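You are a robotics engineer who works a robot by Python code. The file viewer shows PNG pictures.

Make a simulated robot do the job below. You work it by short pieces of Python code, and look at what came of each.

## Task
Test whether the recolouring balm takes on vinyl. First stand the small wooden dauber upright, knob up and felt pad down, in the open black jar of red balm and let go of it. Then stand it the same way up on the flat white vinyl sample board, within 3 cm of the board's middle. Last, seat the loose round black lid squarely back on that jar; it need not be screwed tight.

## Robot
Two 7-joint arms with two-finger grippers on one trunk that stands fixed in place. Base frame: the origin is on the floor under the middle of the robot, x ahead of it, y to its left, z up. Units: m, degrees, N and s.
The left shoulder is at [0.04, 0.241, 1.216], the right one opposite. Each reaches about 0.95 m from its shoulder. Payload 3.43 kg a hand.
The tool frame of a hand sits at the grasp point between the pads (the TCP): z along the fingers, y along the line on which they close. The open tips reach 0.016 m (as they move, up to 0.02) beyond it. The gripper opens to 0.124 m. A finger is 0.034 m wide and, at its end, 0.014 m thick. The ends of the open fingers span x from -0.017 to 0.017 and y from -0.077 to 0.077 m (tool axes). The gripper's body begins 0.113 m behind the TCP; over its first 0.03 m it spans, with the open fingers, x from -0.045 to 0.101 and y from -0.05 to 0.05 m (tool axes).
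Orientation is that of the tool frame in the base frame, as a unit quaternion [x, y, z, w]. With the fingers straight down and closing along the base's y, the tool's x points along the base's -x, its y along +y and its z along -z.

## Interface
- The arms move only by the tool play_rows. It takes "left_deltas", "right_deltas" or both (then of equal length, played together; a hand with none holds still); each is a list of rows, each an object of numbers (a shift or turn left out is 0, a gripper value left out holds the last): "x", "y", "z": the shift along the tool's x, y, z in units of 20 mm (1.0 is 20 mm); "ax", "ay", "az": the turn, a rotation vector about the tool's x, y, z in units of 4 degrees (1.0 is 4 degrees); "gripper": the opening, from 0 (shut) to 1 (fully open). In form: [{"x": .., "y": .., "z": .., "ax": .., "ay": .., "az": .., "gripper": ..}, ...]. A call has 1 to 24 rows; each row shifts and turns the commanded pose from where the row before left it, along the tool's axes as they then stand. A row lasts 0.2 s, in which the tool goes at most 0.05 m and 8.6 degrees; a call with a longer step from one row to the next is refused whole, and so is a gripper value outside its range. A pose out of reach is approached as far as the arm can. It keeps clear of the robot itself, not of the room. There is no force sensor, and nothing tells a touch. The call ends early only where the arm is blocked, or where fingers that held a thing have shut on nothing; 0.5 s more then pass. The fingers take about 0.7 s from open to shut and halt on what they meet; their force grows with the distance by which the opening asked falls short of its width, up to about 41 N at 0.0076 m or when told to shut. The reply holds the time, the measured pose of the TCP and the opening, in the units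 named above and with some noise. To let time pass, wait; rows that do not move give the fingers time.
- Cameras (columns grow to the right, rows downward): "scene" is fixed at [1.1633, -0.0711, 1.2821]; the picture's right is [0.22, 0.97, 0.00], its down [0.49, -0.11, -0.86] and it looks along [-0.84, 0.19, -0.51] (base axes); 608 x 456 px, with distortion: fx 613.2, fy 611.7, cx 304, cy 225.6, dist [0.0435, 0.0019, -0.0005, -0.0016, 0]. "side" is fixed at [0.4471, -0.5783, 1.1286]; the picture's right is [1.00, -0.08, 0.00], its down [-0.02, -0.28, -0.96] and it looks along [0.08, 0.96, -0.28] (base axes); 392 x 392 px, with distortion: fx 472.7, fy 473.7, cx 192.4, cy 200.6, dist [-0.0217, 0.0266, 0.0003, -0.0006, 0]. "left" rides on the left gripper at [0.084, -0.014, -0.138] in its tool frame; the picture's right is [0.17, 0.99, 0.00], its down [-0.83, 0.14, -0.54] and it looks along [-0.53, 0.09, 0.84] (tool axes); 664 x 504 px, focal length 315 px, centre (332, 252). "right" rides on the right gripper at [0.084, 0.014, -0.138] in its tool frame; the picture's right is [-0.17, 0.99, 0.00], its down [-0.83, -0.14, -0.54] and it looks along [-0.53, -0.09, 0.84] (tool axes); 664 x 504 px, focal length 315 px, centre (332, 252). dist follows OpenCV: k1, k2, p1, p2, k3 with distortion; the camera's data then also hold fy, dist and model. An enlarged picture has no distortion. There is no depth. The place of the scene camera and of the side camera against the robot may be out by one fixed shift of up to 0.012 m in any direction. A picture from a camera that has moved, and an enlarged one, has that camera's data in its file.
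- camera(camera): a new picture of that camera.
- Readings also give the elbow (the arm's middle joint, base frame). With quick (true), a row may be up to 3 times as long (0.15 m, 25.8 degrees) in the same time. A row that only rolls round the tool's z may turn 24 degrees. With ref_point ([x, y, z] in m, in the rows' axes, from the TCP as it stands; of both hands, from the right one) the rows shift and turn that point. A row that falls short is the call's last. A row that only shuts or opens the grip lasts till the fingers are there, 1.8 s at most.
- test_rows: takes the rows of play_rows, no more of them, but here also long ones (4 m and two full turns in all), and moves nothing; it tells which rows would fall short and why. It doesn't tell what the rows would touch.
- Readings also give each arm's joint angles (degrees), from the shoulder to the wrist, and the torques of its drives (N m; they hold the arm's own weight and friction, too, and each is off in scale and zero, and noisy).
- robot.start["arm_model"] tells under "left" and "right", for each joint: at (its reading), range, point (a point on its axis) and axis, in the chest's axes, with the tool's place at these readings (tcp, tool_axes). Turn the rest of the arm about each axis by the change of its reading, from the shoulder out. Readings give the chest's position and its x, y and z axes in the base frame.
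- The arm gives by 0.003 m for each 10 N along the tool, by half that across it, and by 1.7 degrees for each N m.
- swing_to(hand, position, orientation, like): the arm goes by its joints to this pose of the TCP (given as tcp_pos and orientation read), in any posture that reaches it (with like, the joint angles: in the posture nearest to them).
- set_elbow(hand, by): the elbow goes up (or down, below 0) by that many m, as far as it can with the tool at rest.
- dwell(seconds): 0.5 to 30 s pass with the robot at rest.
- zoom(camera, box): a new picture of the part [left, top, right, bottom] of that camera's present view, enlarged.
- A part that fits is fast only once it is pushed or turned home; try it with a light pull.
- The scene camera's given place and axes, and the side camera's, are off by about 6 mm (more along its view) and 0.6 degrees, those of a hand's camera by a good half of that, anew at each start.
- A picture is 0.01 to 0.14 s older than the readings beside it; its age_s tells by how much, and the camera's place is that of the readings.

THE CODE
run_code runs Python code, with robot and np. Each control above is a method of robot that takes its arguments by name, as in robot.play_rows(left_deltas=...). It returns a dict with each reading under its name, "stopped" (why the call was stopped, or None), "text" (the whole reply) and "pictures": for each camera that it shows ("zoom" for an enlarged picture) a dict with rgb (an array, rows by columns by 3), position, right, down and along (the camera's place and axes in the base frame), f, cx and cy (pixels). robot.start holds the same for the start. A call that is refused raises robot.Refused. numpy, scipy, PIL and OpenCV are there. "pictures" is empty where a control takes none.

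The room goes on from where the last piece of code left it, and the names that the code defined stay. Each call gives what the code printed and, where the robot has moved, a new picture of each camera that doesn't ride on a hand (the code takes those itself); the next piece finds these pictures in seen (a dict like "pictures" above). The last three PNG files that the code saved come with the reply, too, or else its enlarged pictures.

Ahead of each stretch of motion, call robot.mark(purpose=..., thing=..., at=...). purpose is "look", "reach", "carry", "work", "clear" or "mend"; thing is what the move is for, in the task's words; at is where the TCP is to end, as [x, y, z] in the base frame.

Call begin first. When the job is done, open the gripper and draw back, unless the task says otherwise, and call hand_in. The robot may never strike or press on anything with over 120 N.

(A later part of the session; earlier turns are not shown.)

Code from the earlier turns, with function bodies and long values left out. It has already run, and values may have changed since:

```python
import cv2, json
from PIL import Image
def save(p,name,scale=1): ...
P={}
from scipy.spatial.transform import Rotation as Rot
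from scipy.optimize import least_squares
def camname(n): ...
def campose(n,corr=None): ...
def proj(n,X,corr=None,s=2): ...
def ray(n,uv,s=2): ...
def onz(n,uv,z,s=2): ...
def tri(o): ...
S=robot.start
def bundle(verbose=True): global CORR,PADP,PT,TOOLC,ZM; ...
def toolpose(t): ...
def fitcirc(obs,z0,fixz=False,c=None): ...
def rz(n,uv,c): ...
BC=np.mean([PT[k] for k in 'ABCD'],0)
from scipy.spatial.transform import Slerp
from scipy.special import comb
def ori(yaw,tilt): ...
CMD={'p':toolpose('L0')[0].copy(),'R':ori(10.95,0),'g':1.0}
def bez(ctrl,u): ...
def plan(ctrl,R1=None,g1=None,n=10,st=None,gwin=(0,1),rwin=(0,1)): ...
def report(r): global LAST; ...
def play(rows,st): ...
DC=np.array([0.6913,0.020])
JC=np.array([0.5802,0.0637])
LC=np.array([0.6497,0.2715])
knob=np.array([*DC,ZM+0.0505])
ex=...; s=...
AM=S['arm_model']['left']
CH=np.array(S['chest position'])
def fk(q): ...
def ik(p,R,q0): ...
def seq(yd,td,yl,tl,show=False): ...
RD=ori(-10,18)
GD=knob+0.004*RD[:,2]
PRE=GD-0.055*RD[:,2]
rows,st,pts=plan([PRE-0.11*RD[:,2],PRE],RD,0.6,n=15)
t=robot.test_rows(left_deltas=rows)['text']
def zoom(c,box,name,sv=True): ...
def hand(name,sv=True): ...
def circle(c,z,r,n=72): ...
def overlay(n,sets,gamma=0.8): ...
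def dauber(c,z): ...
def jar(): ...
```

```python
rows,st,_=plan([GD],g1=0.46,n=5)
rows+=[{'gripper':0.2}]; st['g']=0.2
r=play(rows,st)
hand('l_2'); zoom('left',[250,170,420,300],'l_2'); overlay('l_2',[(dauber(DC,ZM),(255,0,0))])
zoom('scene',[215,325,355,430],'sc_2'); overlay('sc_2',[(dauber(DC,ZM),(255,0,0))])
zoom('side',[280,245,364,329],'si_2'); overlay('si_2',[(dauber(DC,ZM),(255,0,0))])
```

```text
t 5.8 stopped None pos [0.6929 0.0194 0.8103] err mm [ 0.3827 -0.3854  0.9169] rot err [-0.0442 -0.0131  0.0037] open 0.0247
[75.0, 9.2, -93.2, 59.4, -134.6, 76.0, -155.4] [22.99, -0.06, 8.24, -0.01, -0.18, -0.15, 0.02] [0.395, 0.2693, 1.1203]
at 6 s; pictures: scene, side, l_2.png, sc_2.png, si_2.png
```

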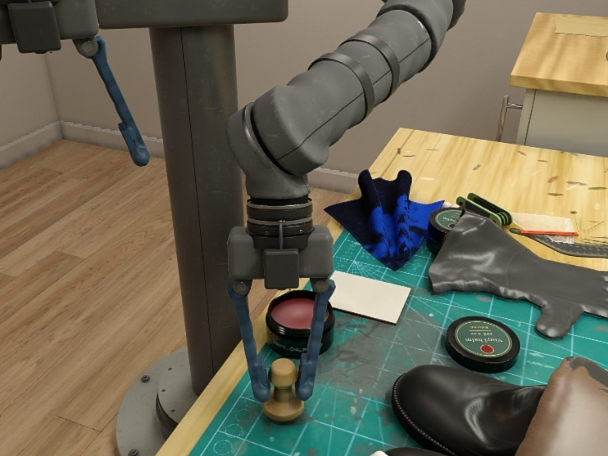

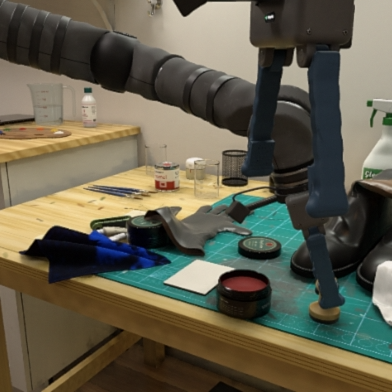

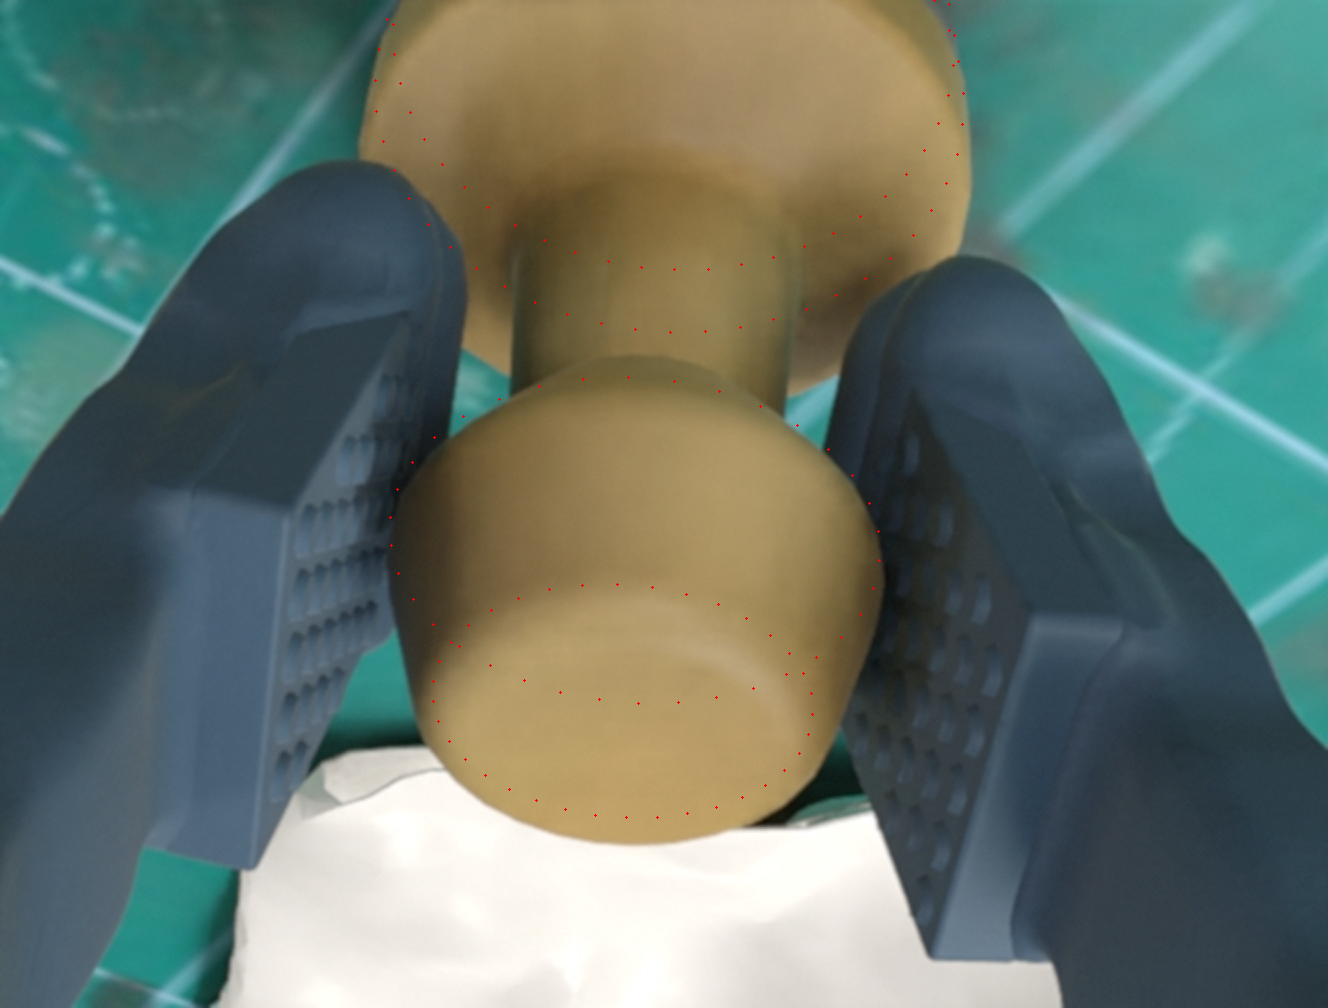

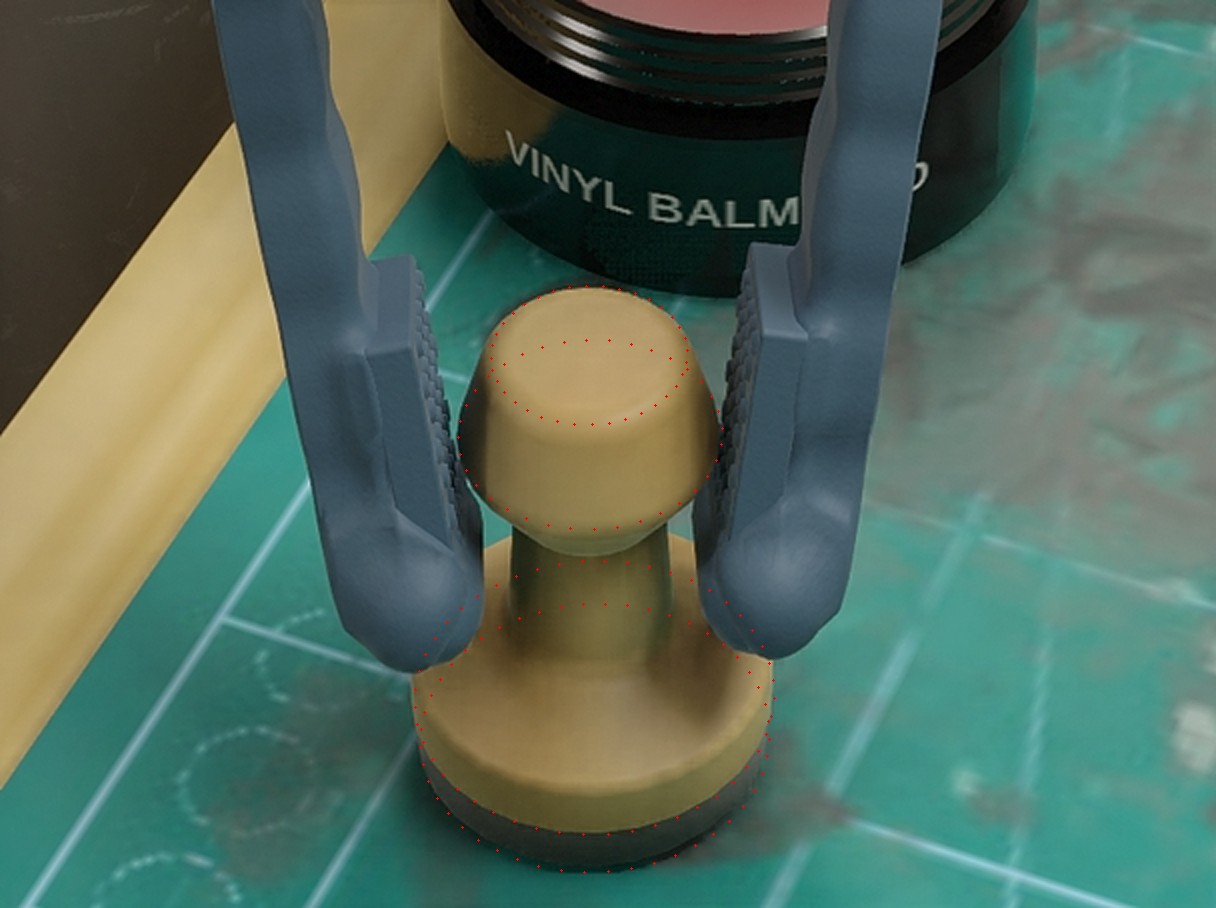

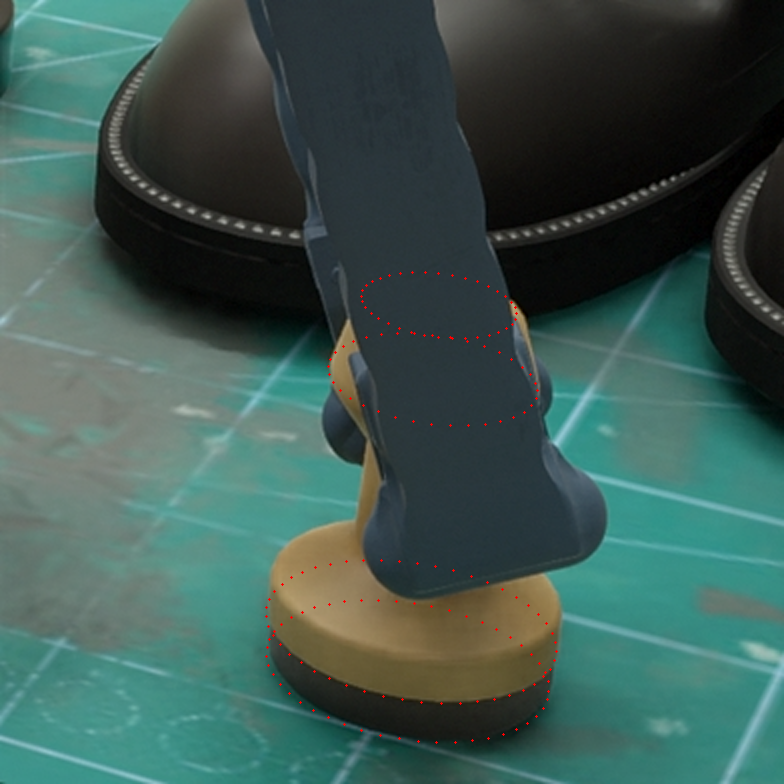

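```python
r=play([{'gripper':0.15}],{'g':0.15})
zoom('left',[250,170,420,300],'l_2'); overlay('l_2',[(dauber(DC,ZM),(255,0,0))])
zoom('scene',[215,325,355,430],'sc_2'); overlay('sc_2',[(dauber(DC,ZM),(255,0,0))])
```

```text
t 6.8 stopped None pos [0.6929 0.0194 0.8102] err mm [ 0.3827 -0.3854  0.8169] rot err [-0.1569 -0.0033 -0.0141] open 0.0212
[75.0, 9.2, -93.2, 59.4, -134.6, 76.0, -155.4] [23.53, -0.19, 8.57, 0.18, -0.24, -0.23, 0.04] [0.395, 0.2693, 1.1203]
at 7 s; pictures: scene, side, l_2.png, sc_2.png
```

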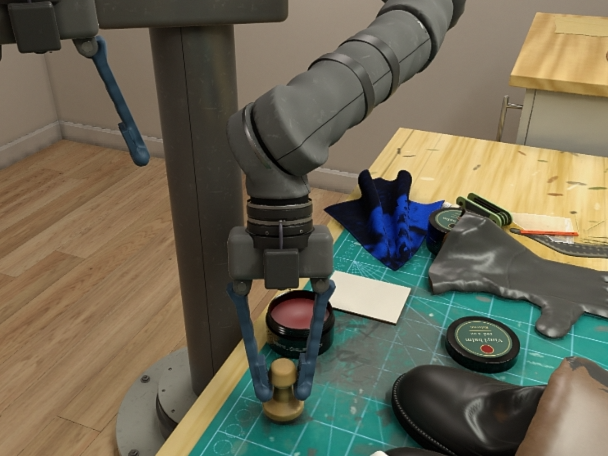

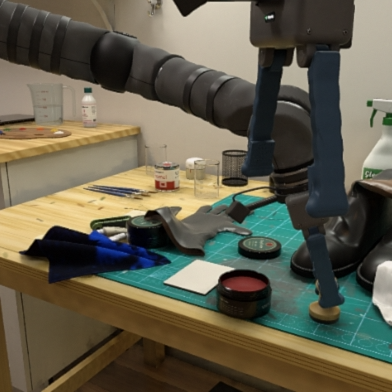

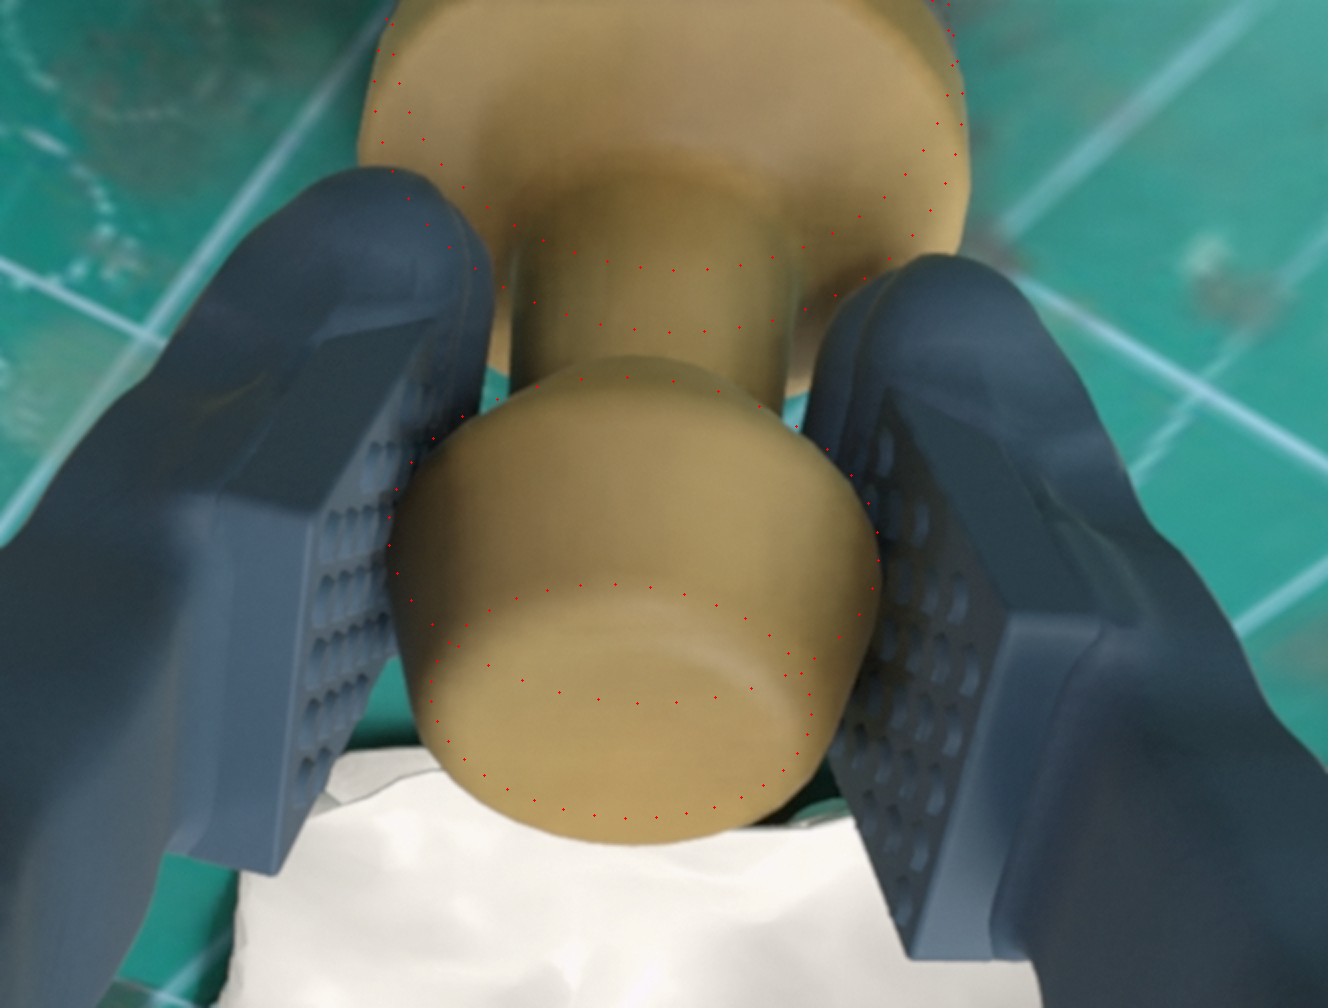

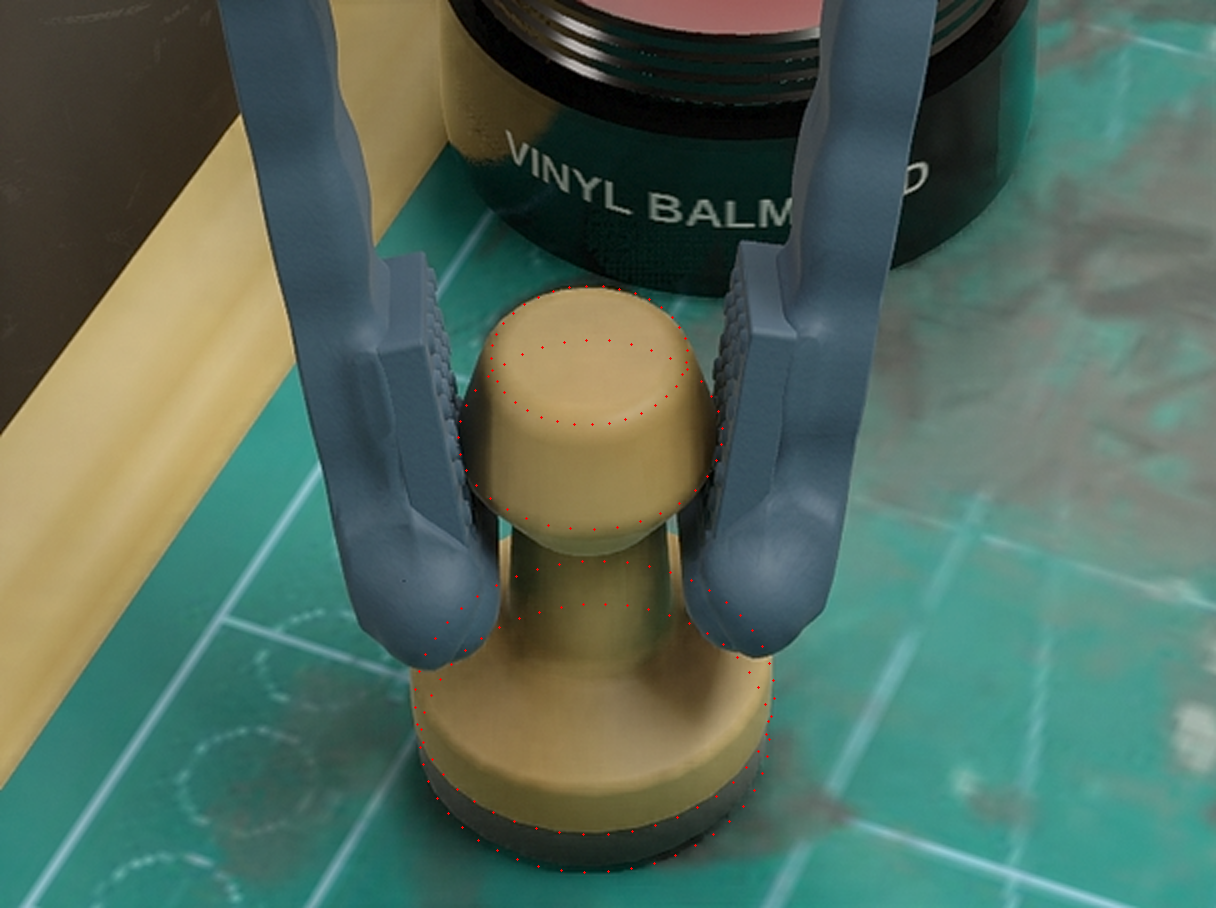

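```python
GJ=GD+np.array([*(JC-DC),0.7938-ZM])
end=GJ+[0,0,0.022]
rows,st,pts=plan([GD+[0,0,0.095],end+[0,0,0.04],end],n=12)
for p in pts: print(np.linalg.norm((p-GJ)[:2]).round(3),(p[2]-GD[2]+ZM-0.8053).round(3))
t=robot.test_rows(left_deltas=rows)['text']; assert 'every row' in t
robot.mark(purpose='carry',thing='small wooden dauber, into the open black jar of red balm',at=[float(v) for v in GJ])
r=play(rows,st)
zz=ZM+end[2]-GD[2]
hand('l_3',False); overlay('l_3',[(dauber(JC,zz),(255,0,0)),(jar(),(0,255,0))])
zoom('scene',[220,235,380,365],'sc_3'); overlay('sc_3',[(dauber(JC,zz),(255,0,0)),(jar(),(0,255,0))])
zoom('side',[190,215,300,325],'si_3'); overlay('si_3',[(dauber(JC,zz),(255,0,0)),(jar(),(0,255,0))])
```

```text
0.119 -0.04
0.119 -0.031
0.116 -0.017
0.109 0.0
0.095 0.017
0.076 0.029
0.054 0.036
0.032 0.036
0.015 0.031
0.004 0.022
0.0 0.014
0.0 0.01
t 9.6 stopped None pos [0.5806 0.0636 0.8636] err mm [-0.8173  0.1146  1.1042] rot err [-0.0343  0.0996  0.0022] open 0.0212
[79.9, 26.9, -95.5, 97.2, -142.1, 86.9, -140.1] [20.21, 0.37, 10.59, 0.16, -0.42, -0.21, 0.02] [0.3783, 0.3793, 1.1533]
at 10 s; pictures: scene, side, l_3.png, sc_3.png, si_3.png
```

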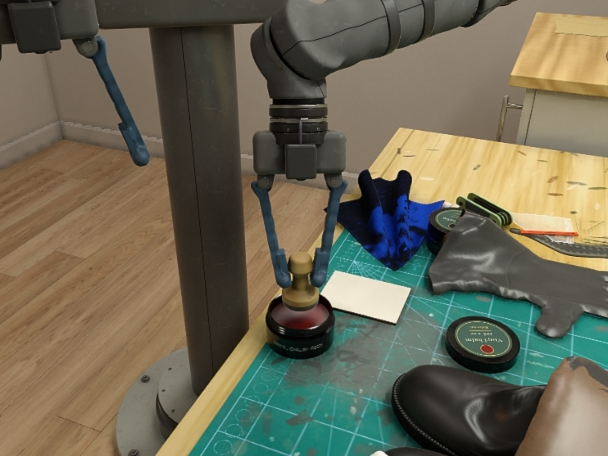

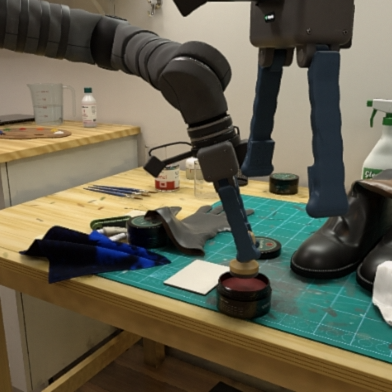

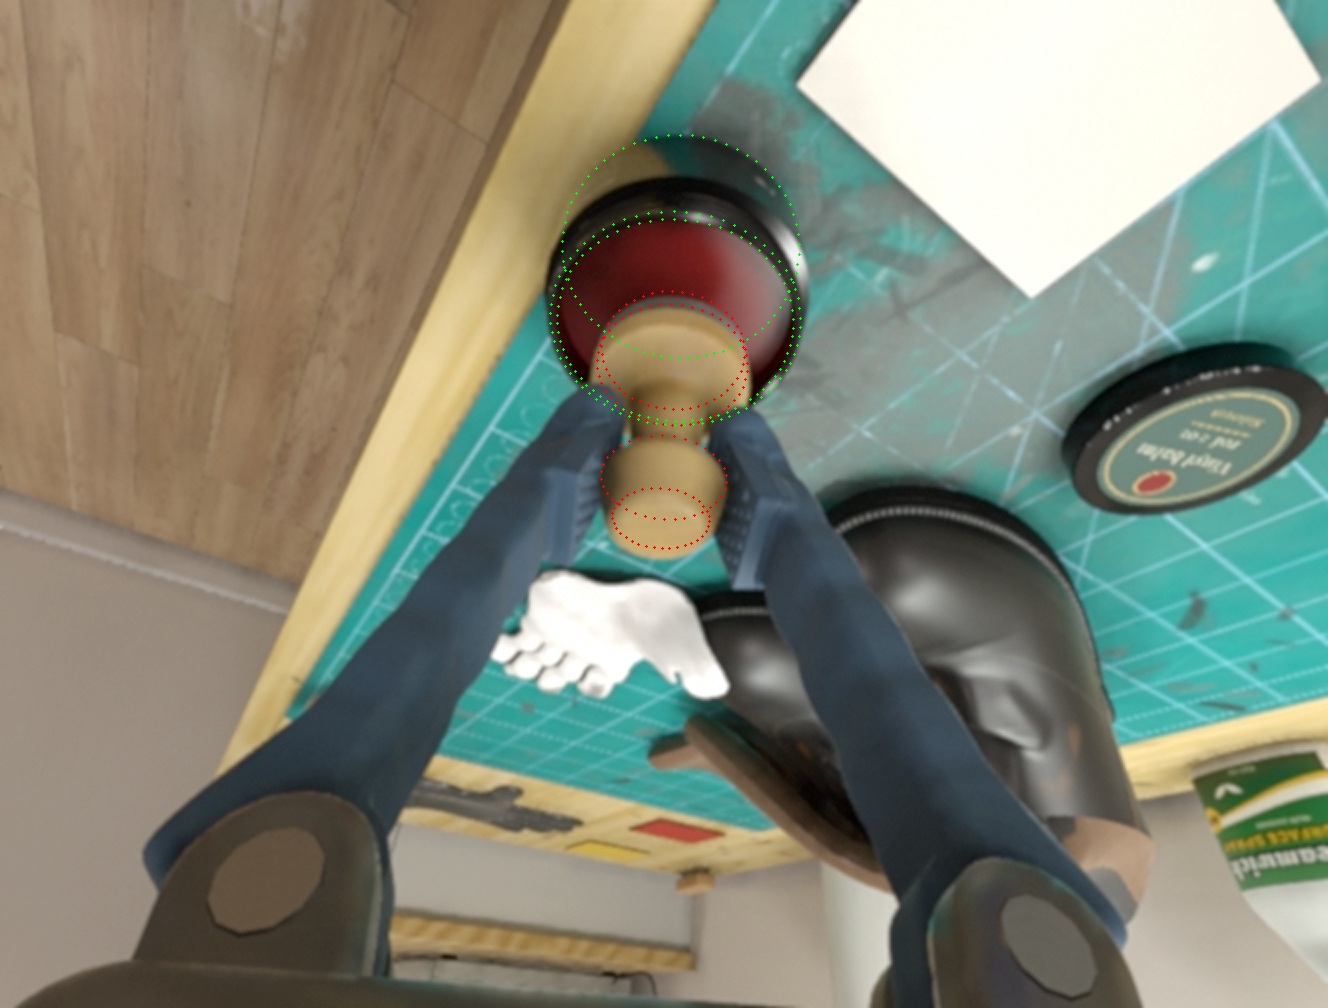

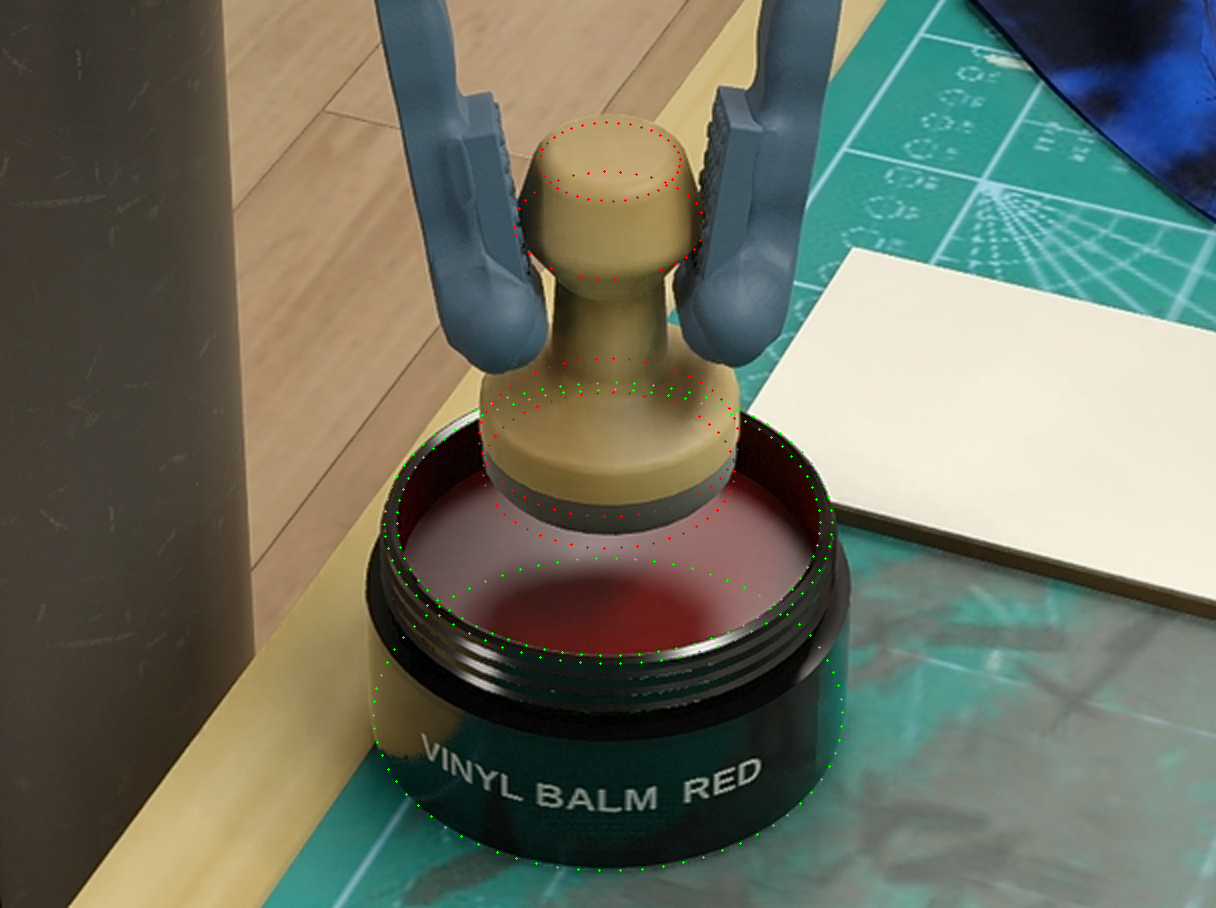

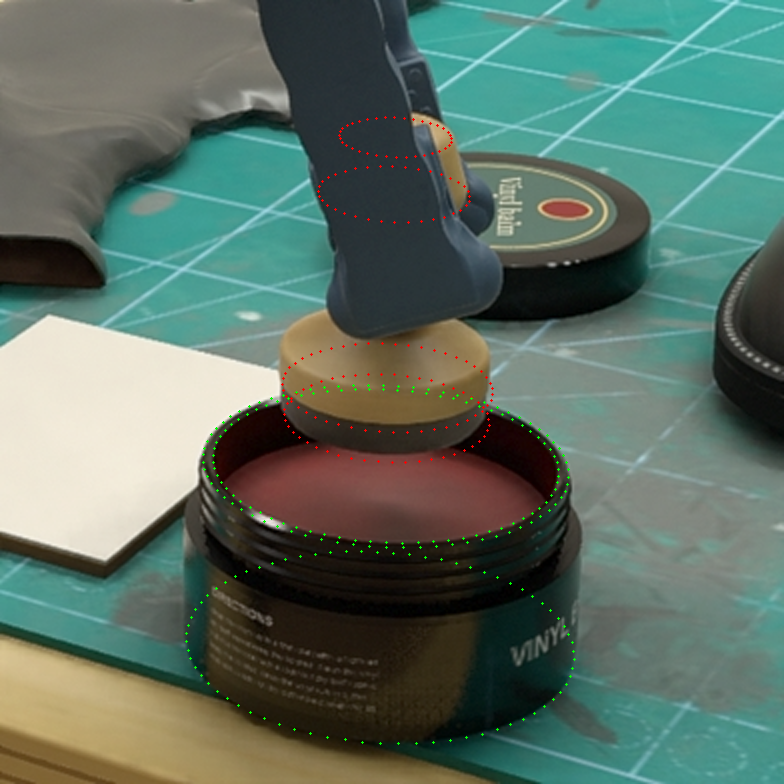

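```python
GJ2=GJ+[0.0005,0,-0.002]
rows,st,pts=plan([GJ2],n=5)
r=play(rows,st)
zz=0.7938
zoom('left',[250,110,440,290],'l_4'); overlay('l_4',[(dauber(JC,zz),(255,0,0)),(jar(),(0,255,0))])
zoom('scene',[235,255,365,355],'sc_4'); overlay('sc_4',[(dauber(JC,zz),(0,0,255)),(jar(),(0,255,0))])
zoom('side',[200,235,290,325],'si_4'); overlay('si_4',[(dauber(JC,zz),(0,0,255)),(jar(),(0,255,0))])
```

```text
t 10.9 stopped None pos [0.5833 0.0636 0.8416] err mm [1.3827 0.1146 3.1042] rot err [-0.1391 -0.0048 -0.1268] open 0.0212
[77.9, 26.3, -96.2, 95.6, -143.1, 84.7, -139.4] [18.42, 1.5, 9.09, 0.21, -0.23, -0.17, -0.01] [0.3728, 0.3794, 1.1393]
at 11 s; pictures: scene, side, l_4.png, sc_4.png, si_4.png
```

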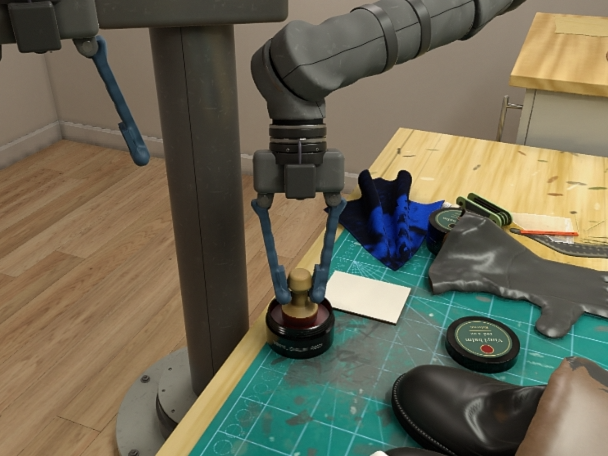

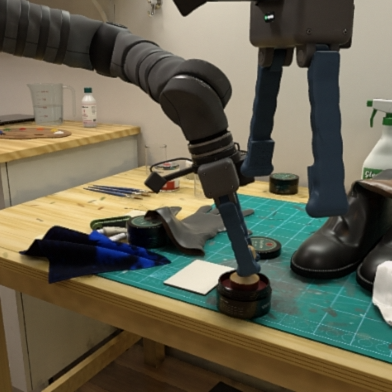

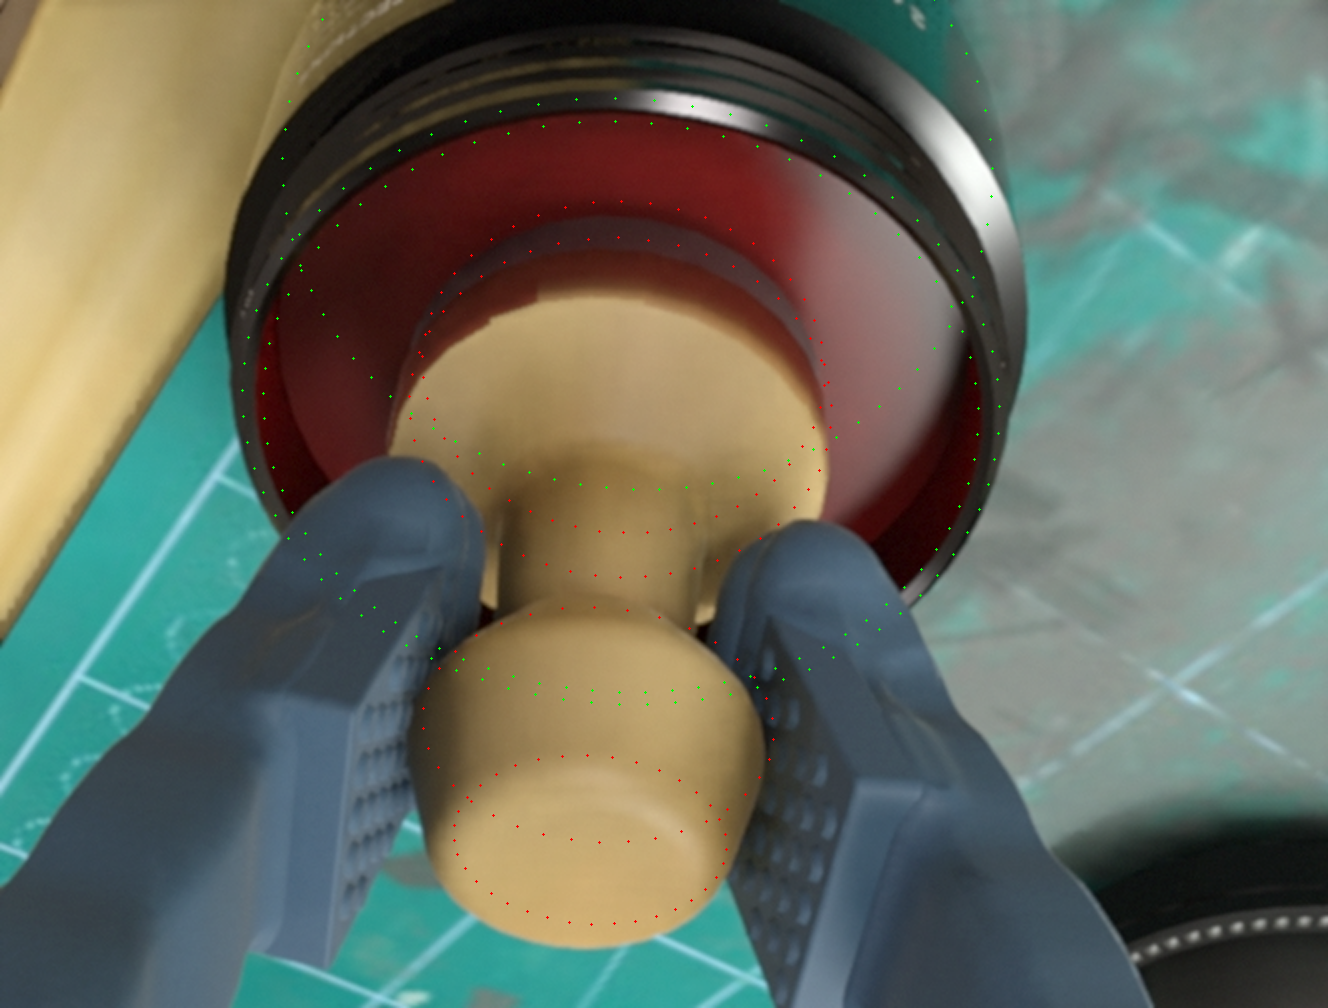

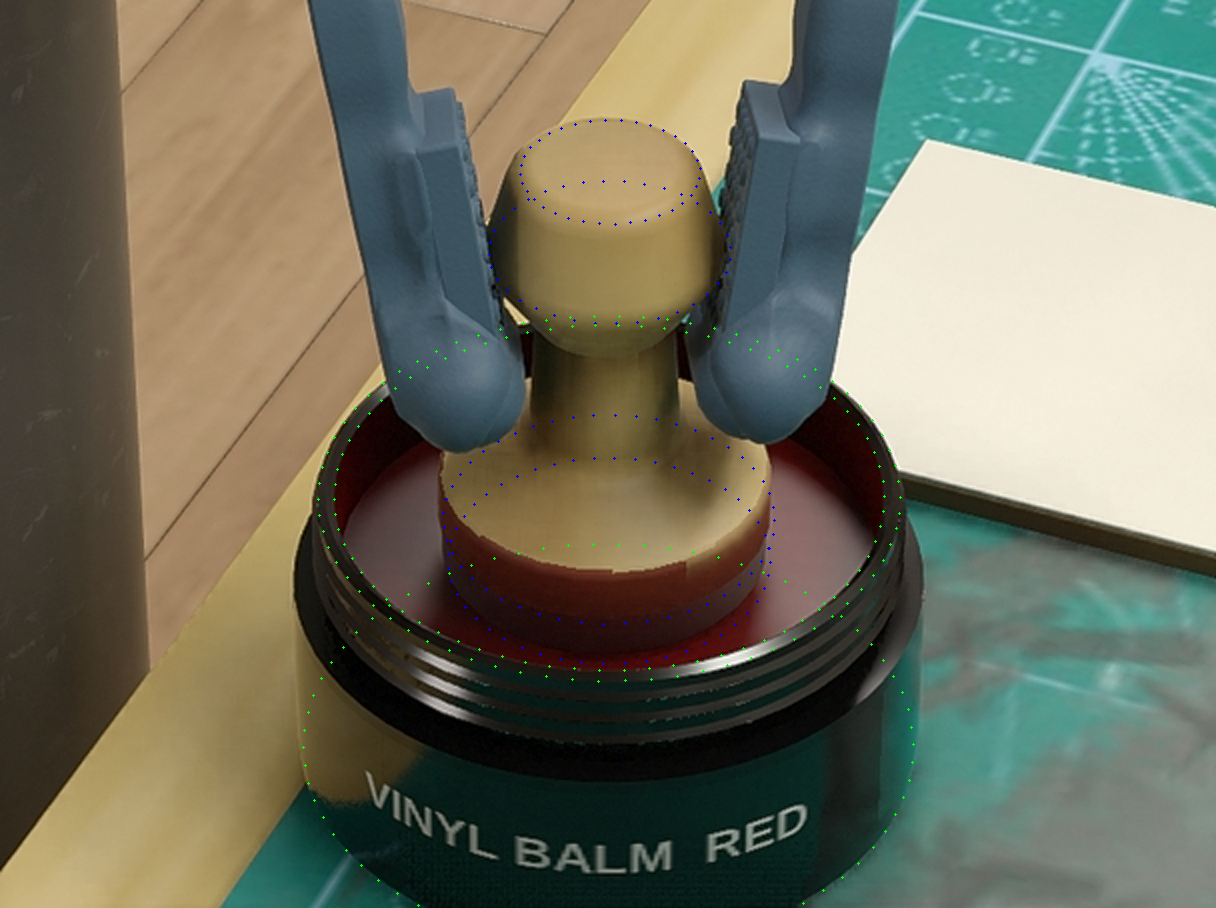

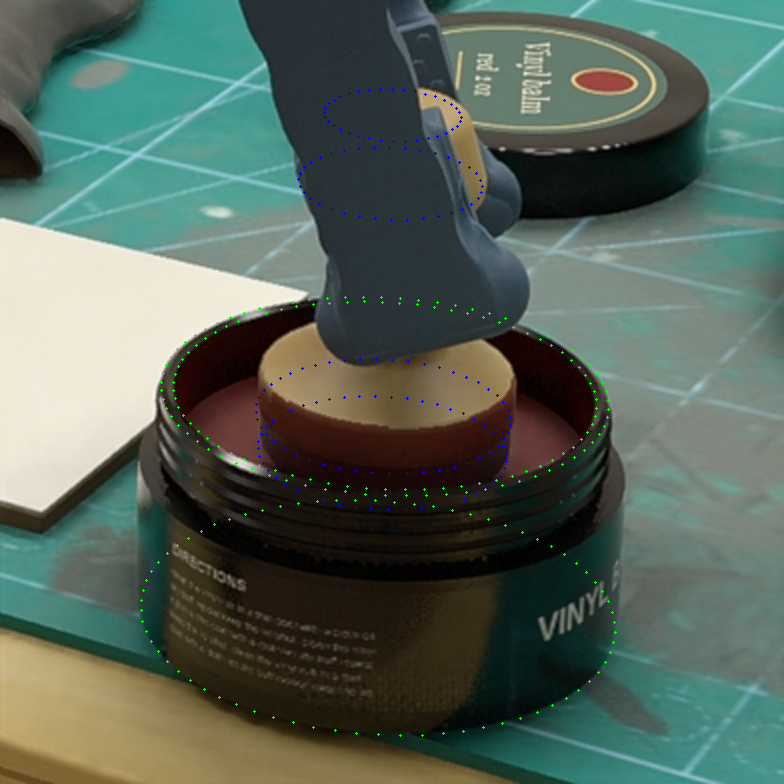

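```python
robot.mark(purpose='clear',thing='small wooden dauber, standing in the jar of red balm',at=[float(v) for v in GJ2])
r=play([{'gripper':0.7}],{'g':0.7})
r=robot.dwell(seconds=1.5); report(r)
zoom('left',[230,110,460,300],'l_5'); overlay('l_5',[(dauber(JC,zz),(0,0,255)),(jar(),(0,255,0))])
zoom('scene',[220,245,380,365],'sc_5'); overlay('sc_5',[(dauber(JC,zz),(0,0,255)),(jar(),(0,255,0))])
zoom('side',[200,235,290,325],'si_5'); overlay('si_5',[(dauber(JC,zz),(0,0,255)),(jar(),(0,255,0))])
```

```text
t 12.1 stopped None pos [0.5826 0.0643 0.838 ] err mm [ 0.6827  0.8146 -0.4958] rot err [-0.2518  0.005  -0.1447] open 0.0866
[77.7, 26.4, -96.3, 95.7, -143.2, 84.4, -139.3] [20.43, 0.17, 9.83, 0.37, -0.36, -0.12, 0.03] [0.374, 0.3753, 1.1362]
t 13.6 stopped None pos [0.5825 0.0642 0.8381] err mm [ 0.5827  0.7146 -0.3958] rot err [-0.2518  0.005  -0.1447] open 0.0866
[77.7, 26.4, -96.3, 95.7, -143.2, 84.4, -139.3] [20.25, 0.92, 10.29, 0.49, -0.34, -0.14, 0.02] [0.374, 0.3753, 1.1362]
at 14 s; pictures: scene, side, l_5.png, sc_5.png, si_5.png
```

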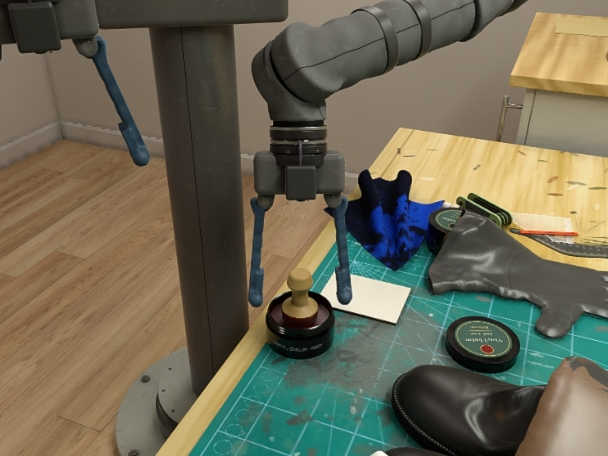

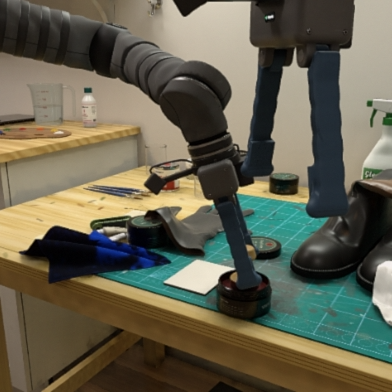

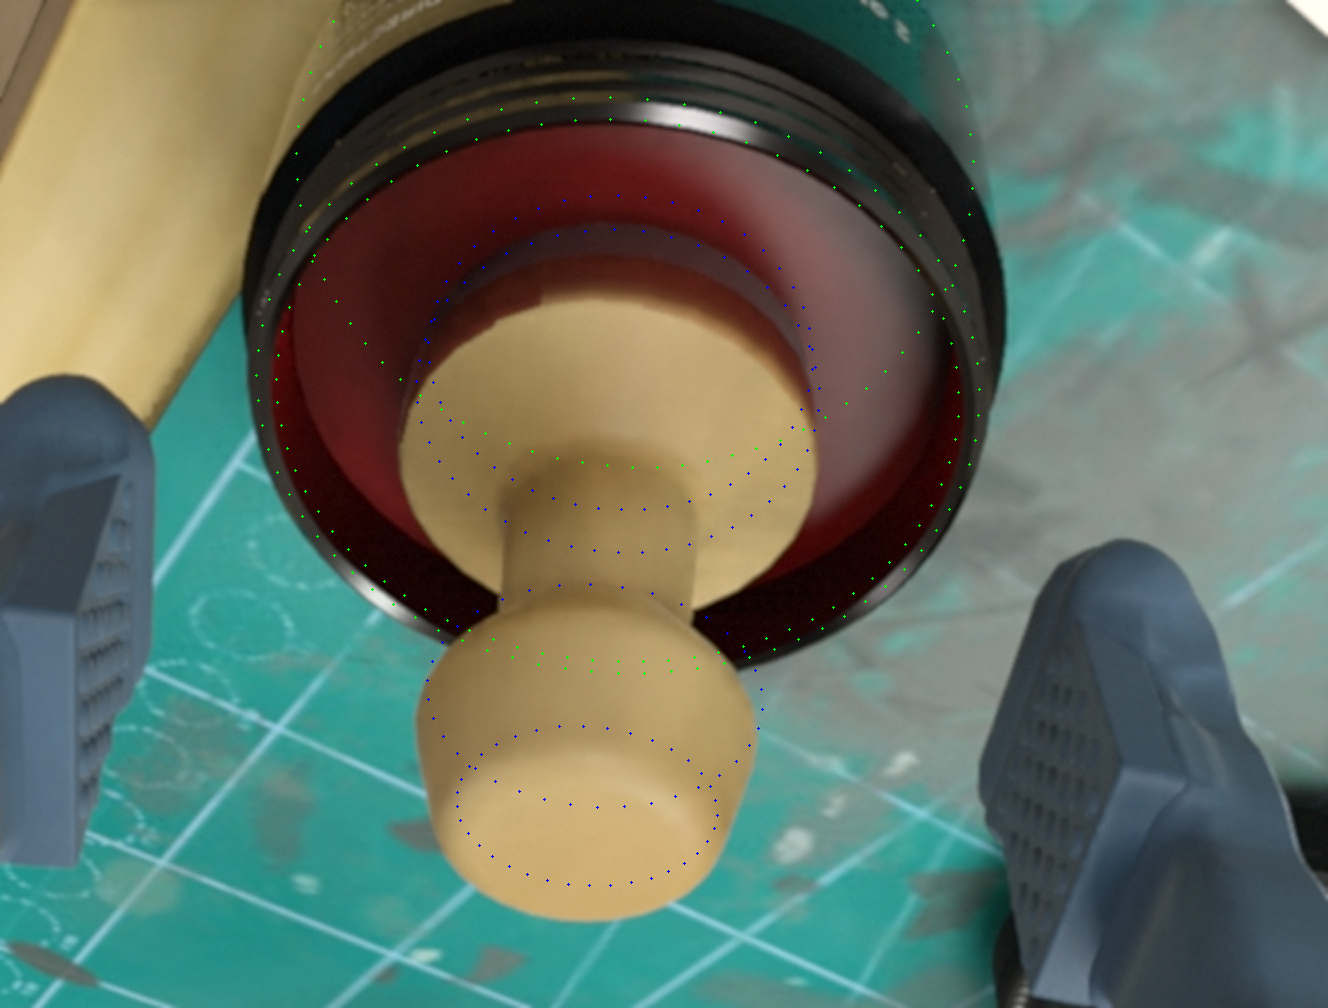

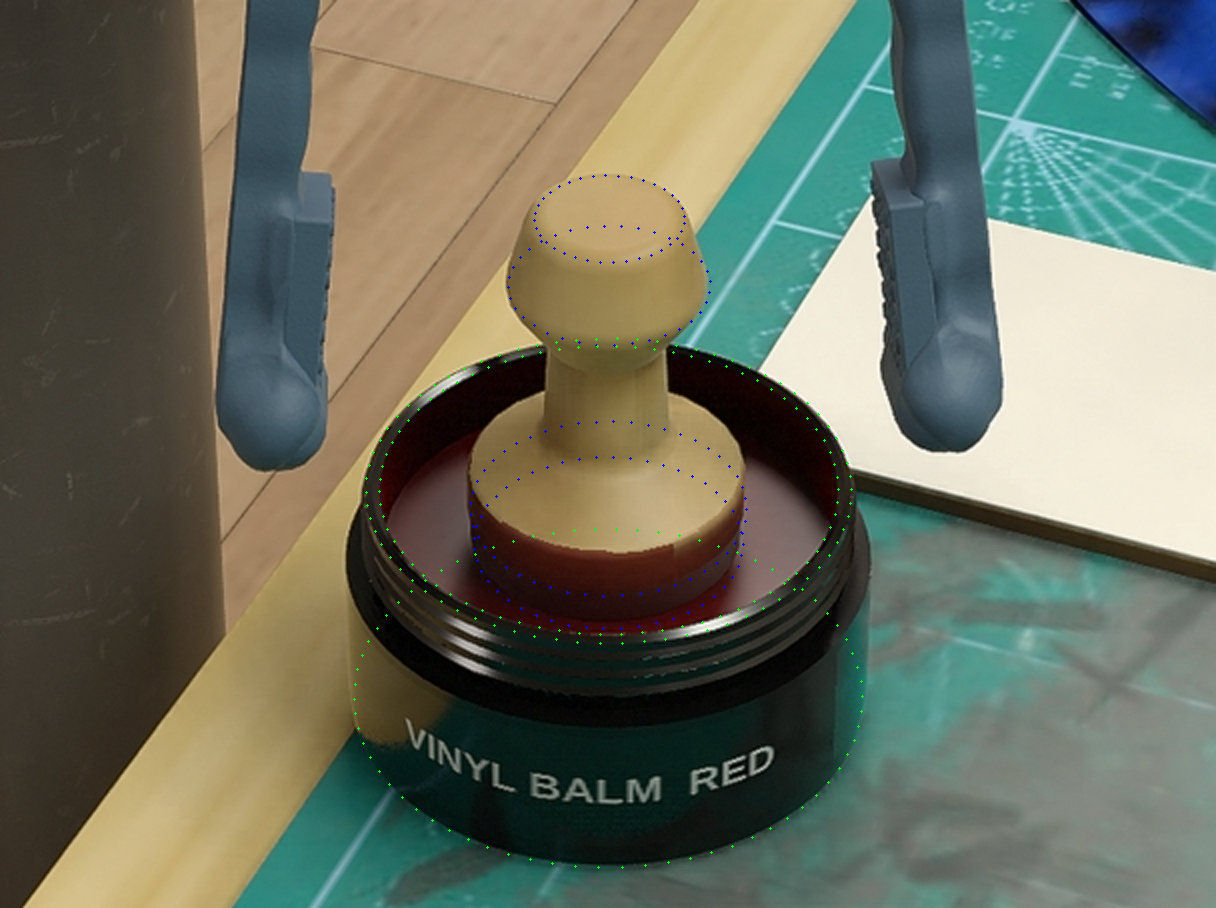

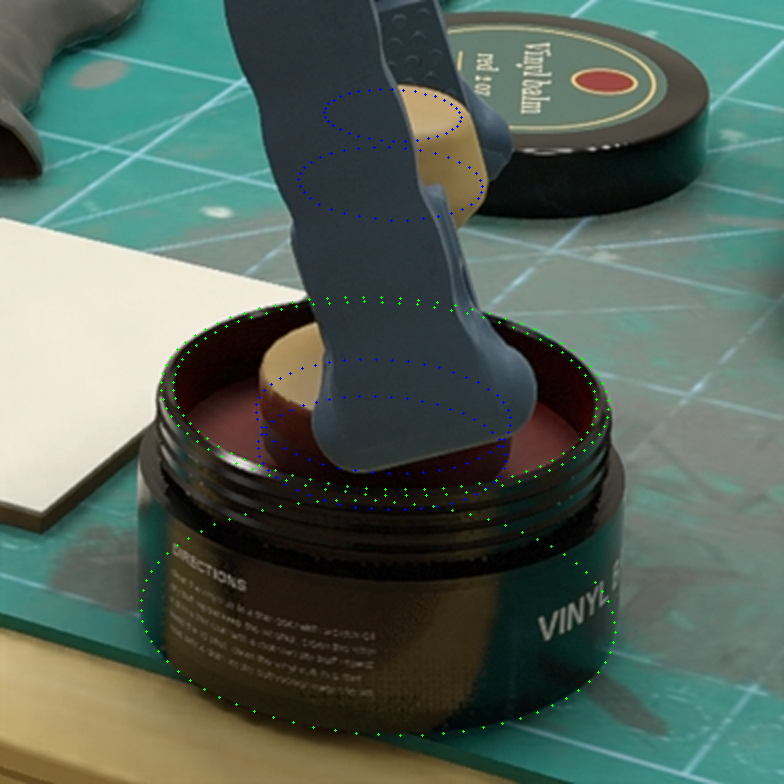

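```python
GJ3=GJ2+[0,-0.0003,0.004]
robot.mark(purpose='reach',thing='small wooden dauber',at=[float(v) for v in GJ3])
rows,st,_=plan([GJ3],g1=0.4,n=2)
rows+=[{'gripper':0.15}]; st['g']=0.15
r=play(rows,st)
zz=0.7946
zoom('scene',[220,245,380,365],'sc_6'); overlay('sc_6',[(dauber(JC,zz),(0,0,255)),(jar(),(0,255,0))])
zoom('side',[200,235,290,325],'si_6'); overlay('si_6',[(dauber(JC,zz),(0,0,255)),(jar(),(0,255,0))])
```

```text
t 15.0 stopped None pos [0.5823 0.0639 0.843 ] err mm [0.3827 0.7146 0.5042] rot err [-0.2518  0.005  -0.1447] open 0.0219
[78.1, 26.5, -96.2, 95.9, -143.0, 84.7, -139.4] [20.55, 0.49, 10.01, 0.43, -0.27, -0.04, -0.03] [0.3745, 0.3766, 1.1425]
at 15 s; pictures: scene, side, sc_6.png, si_6.png
```

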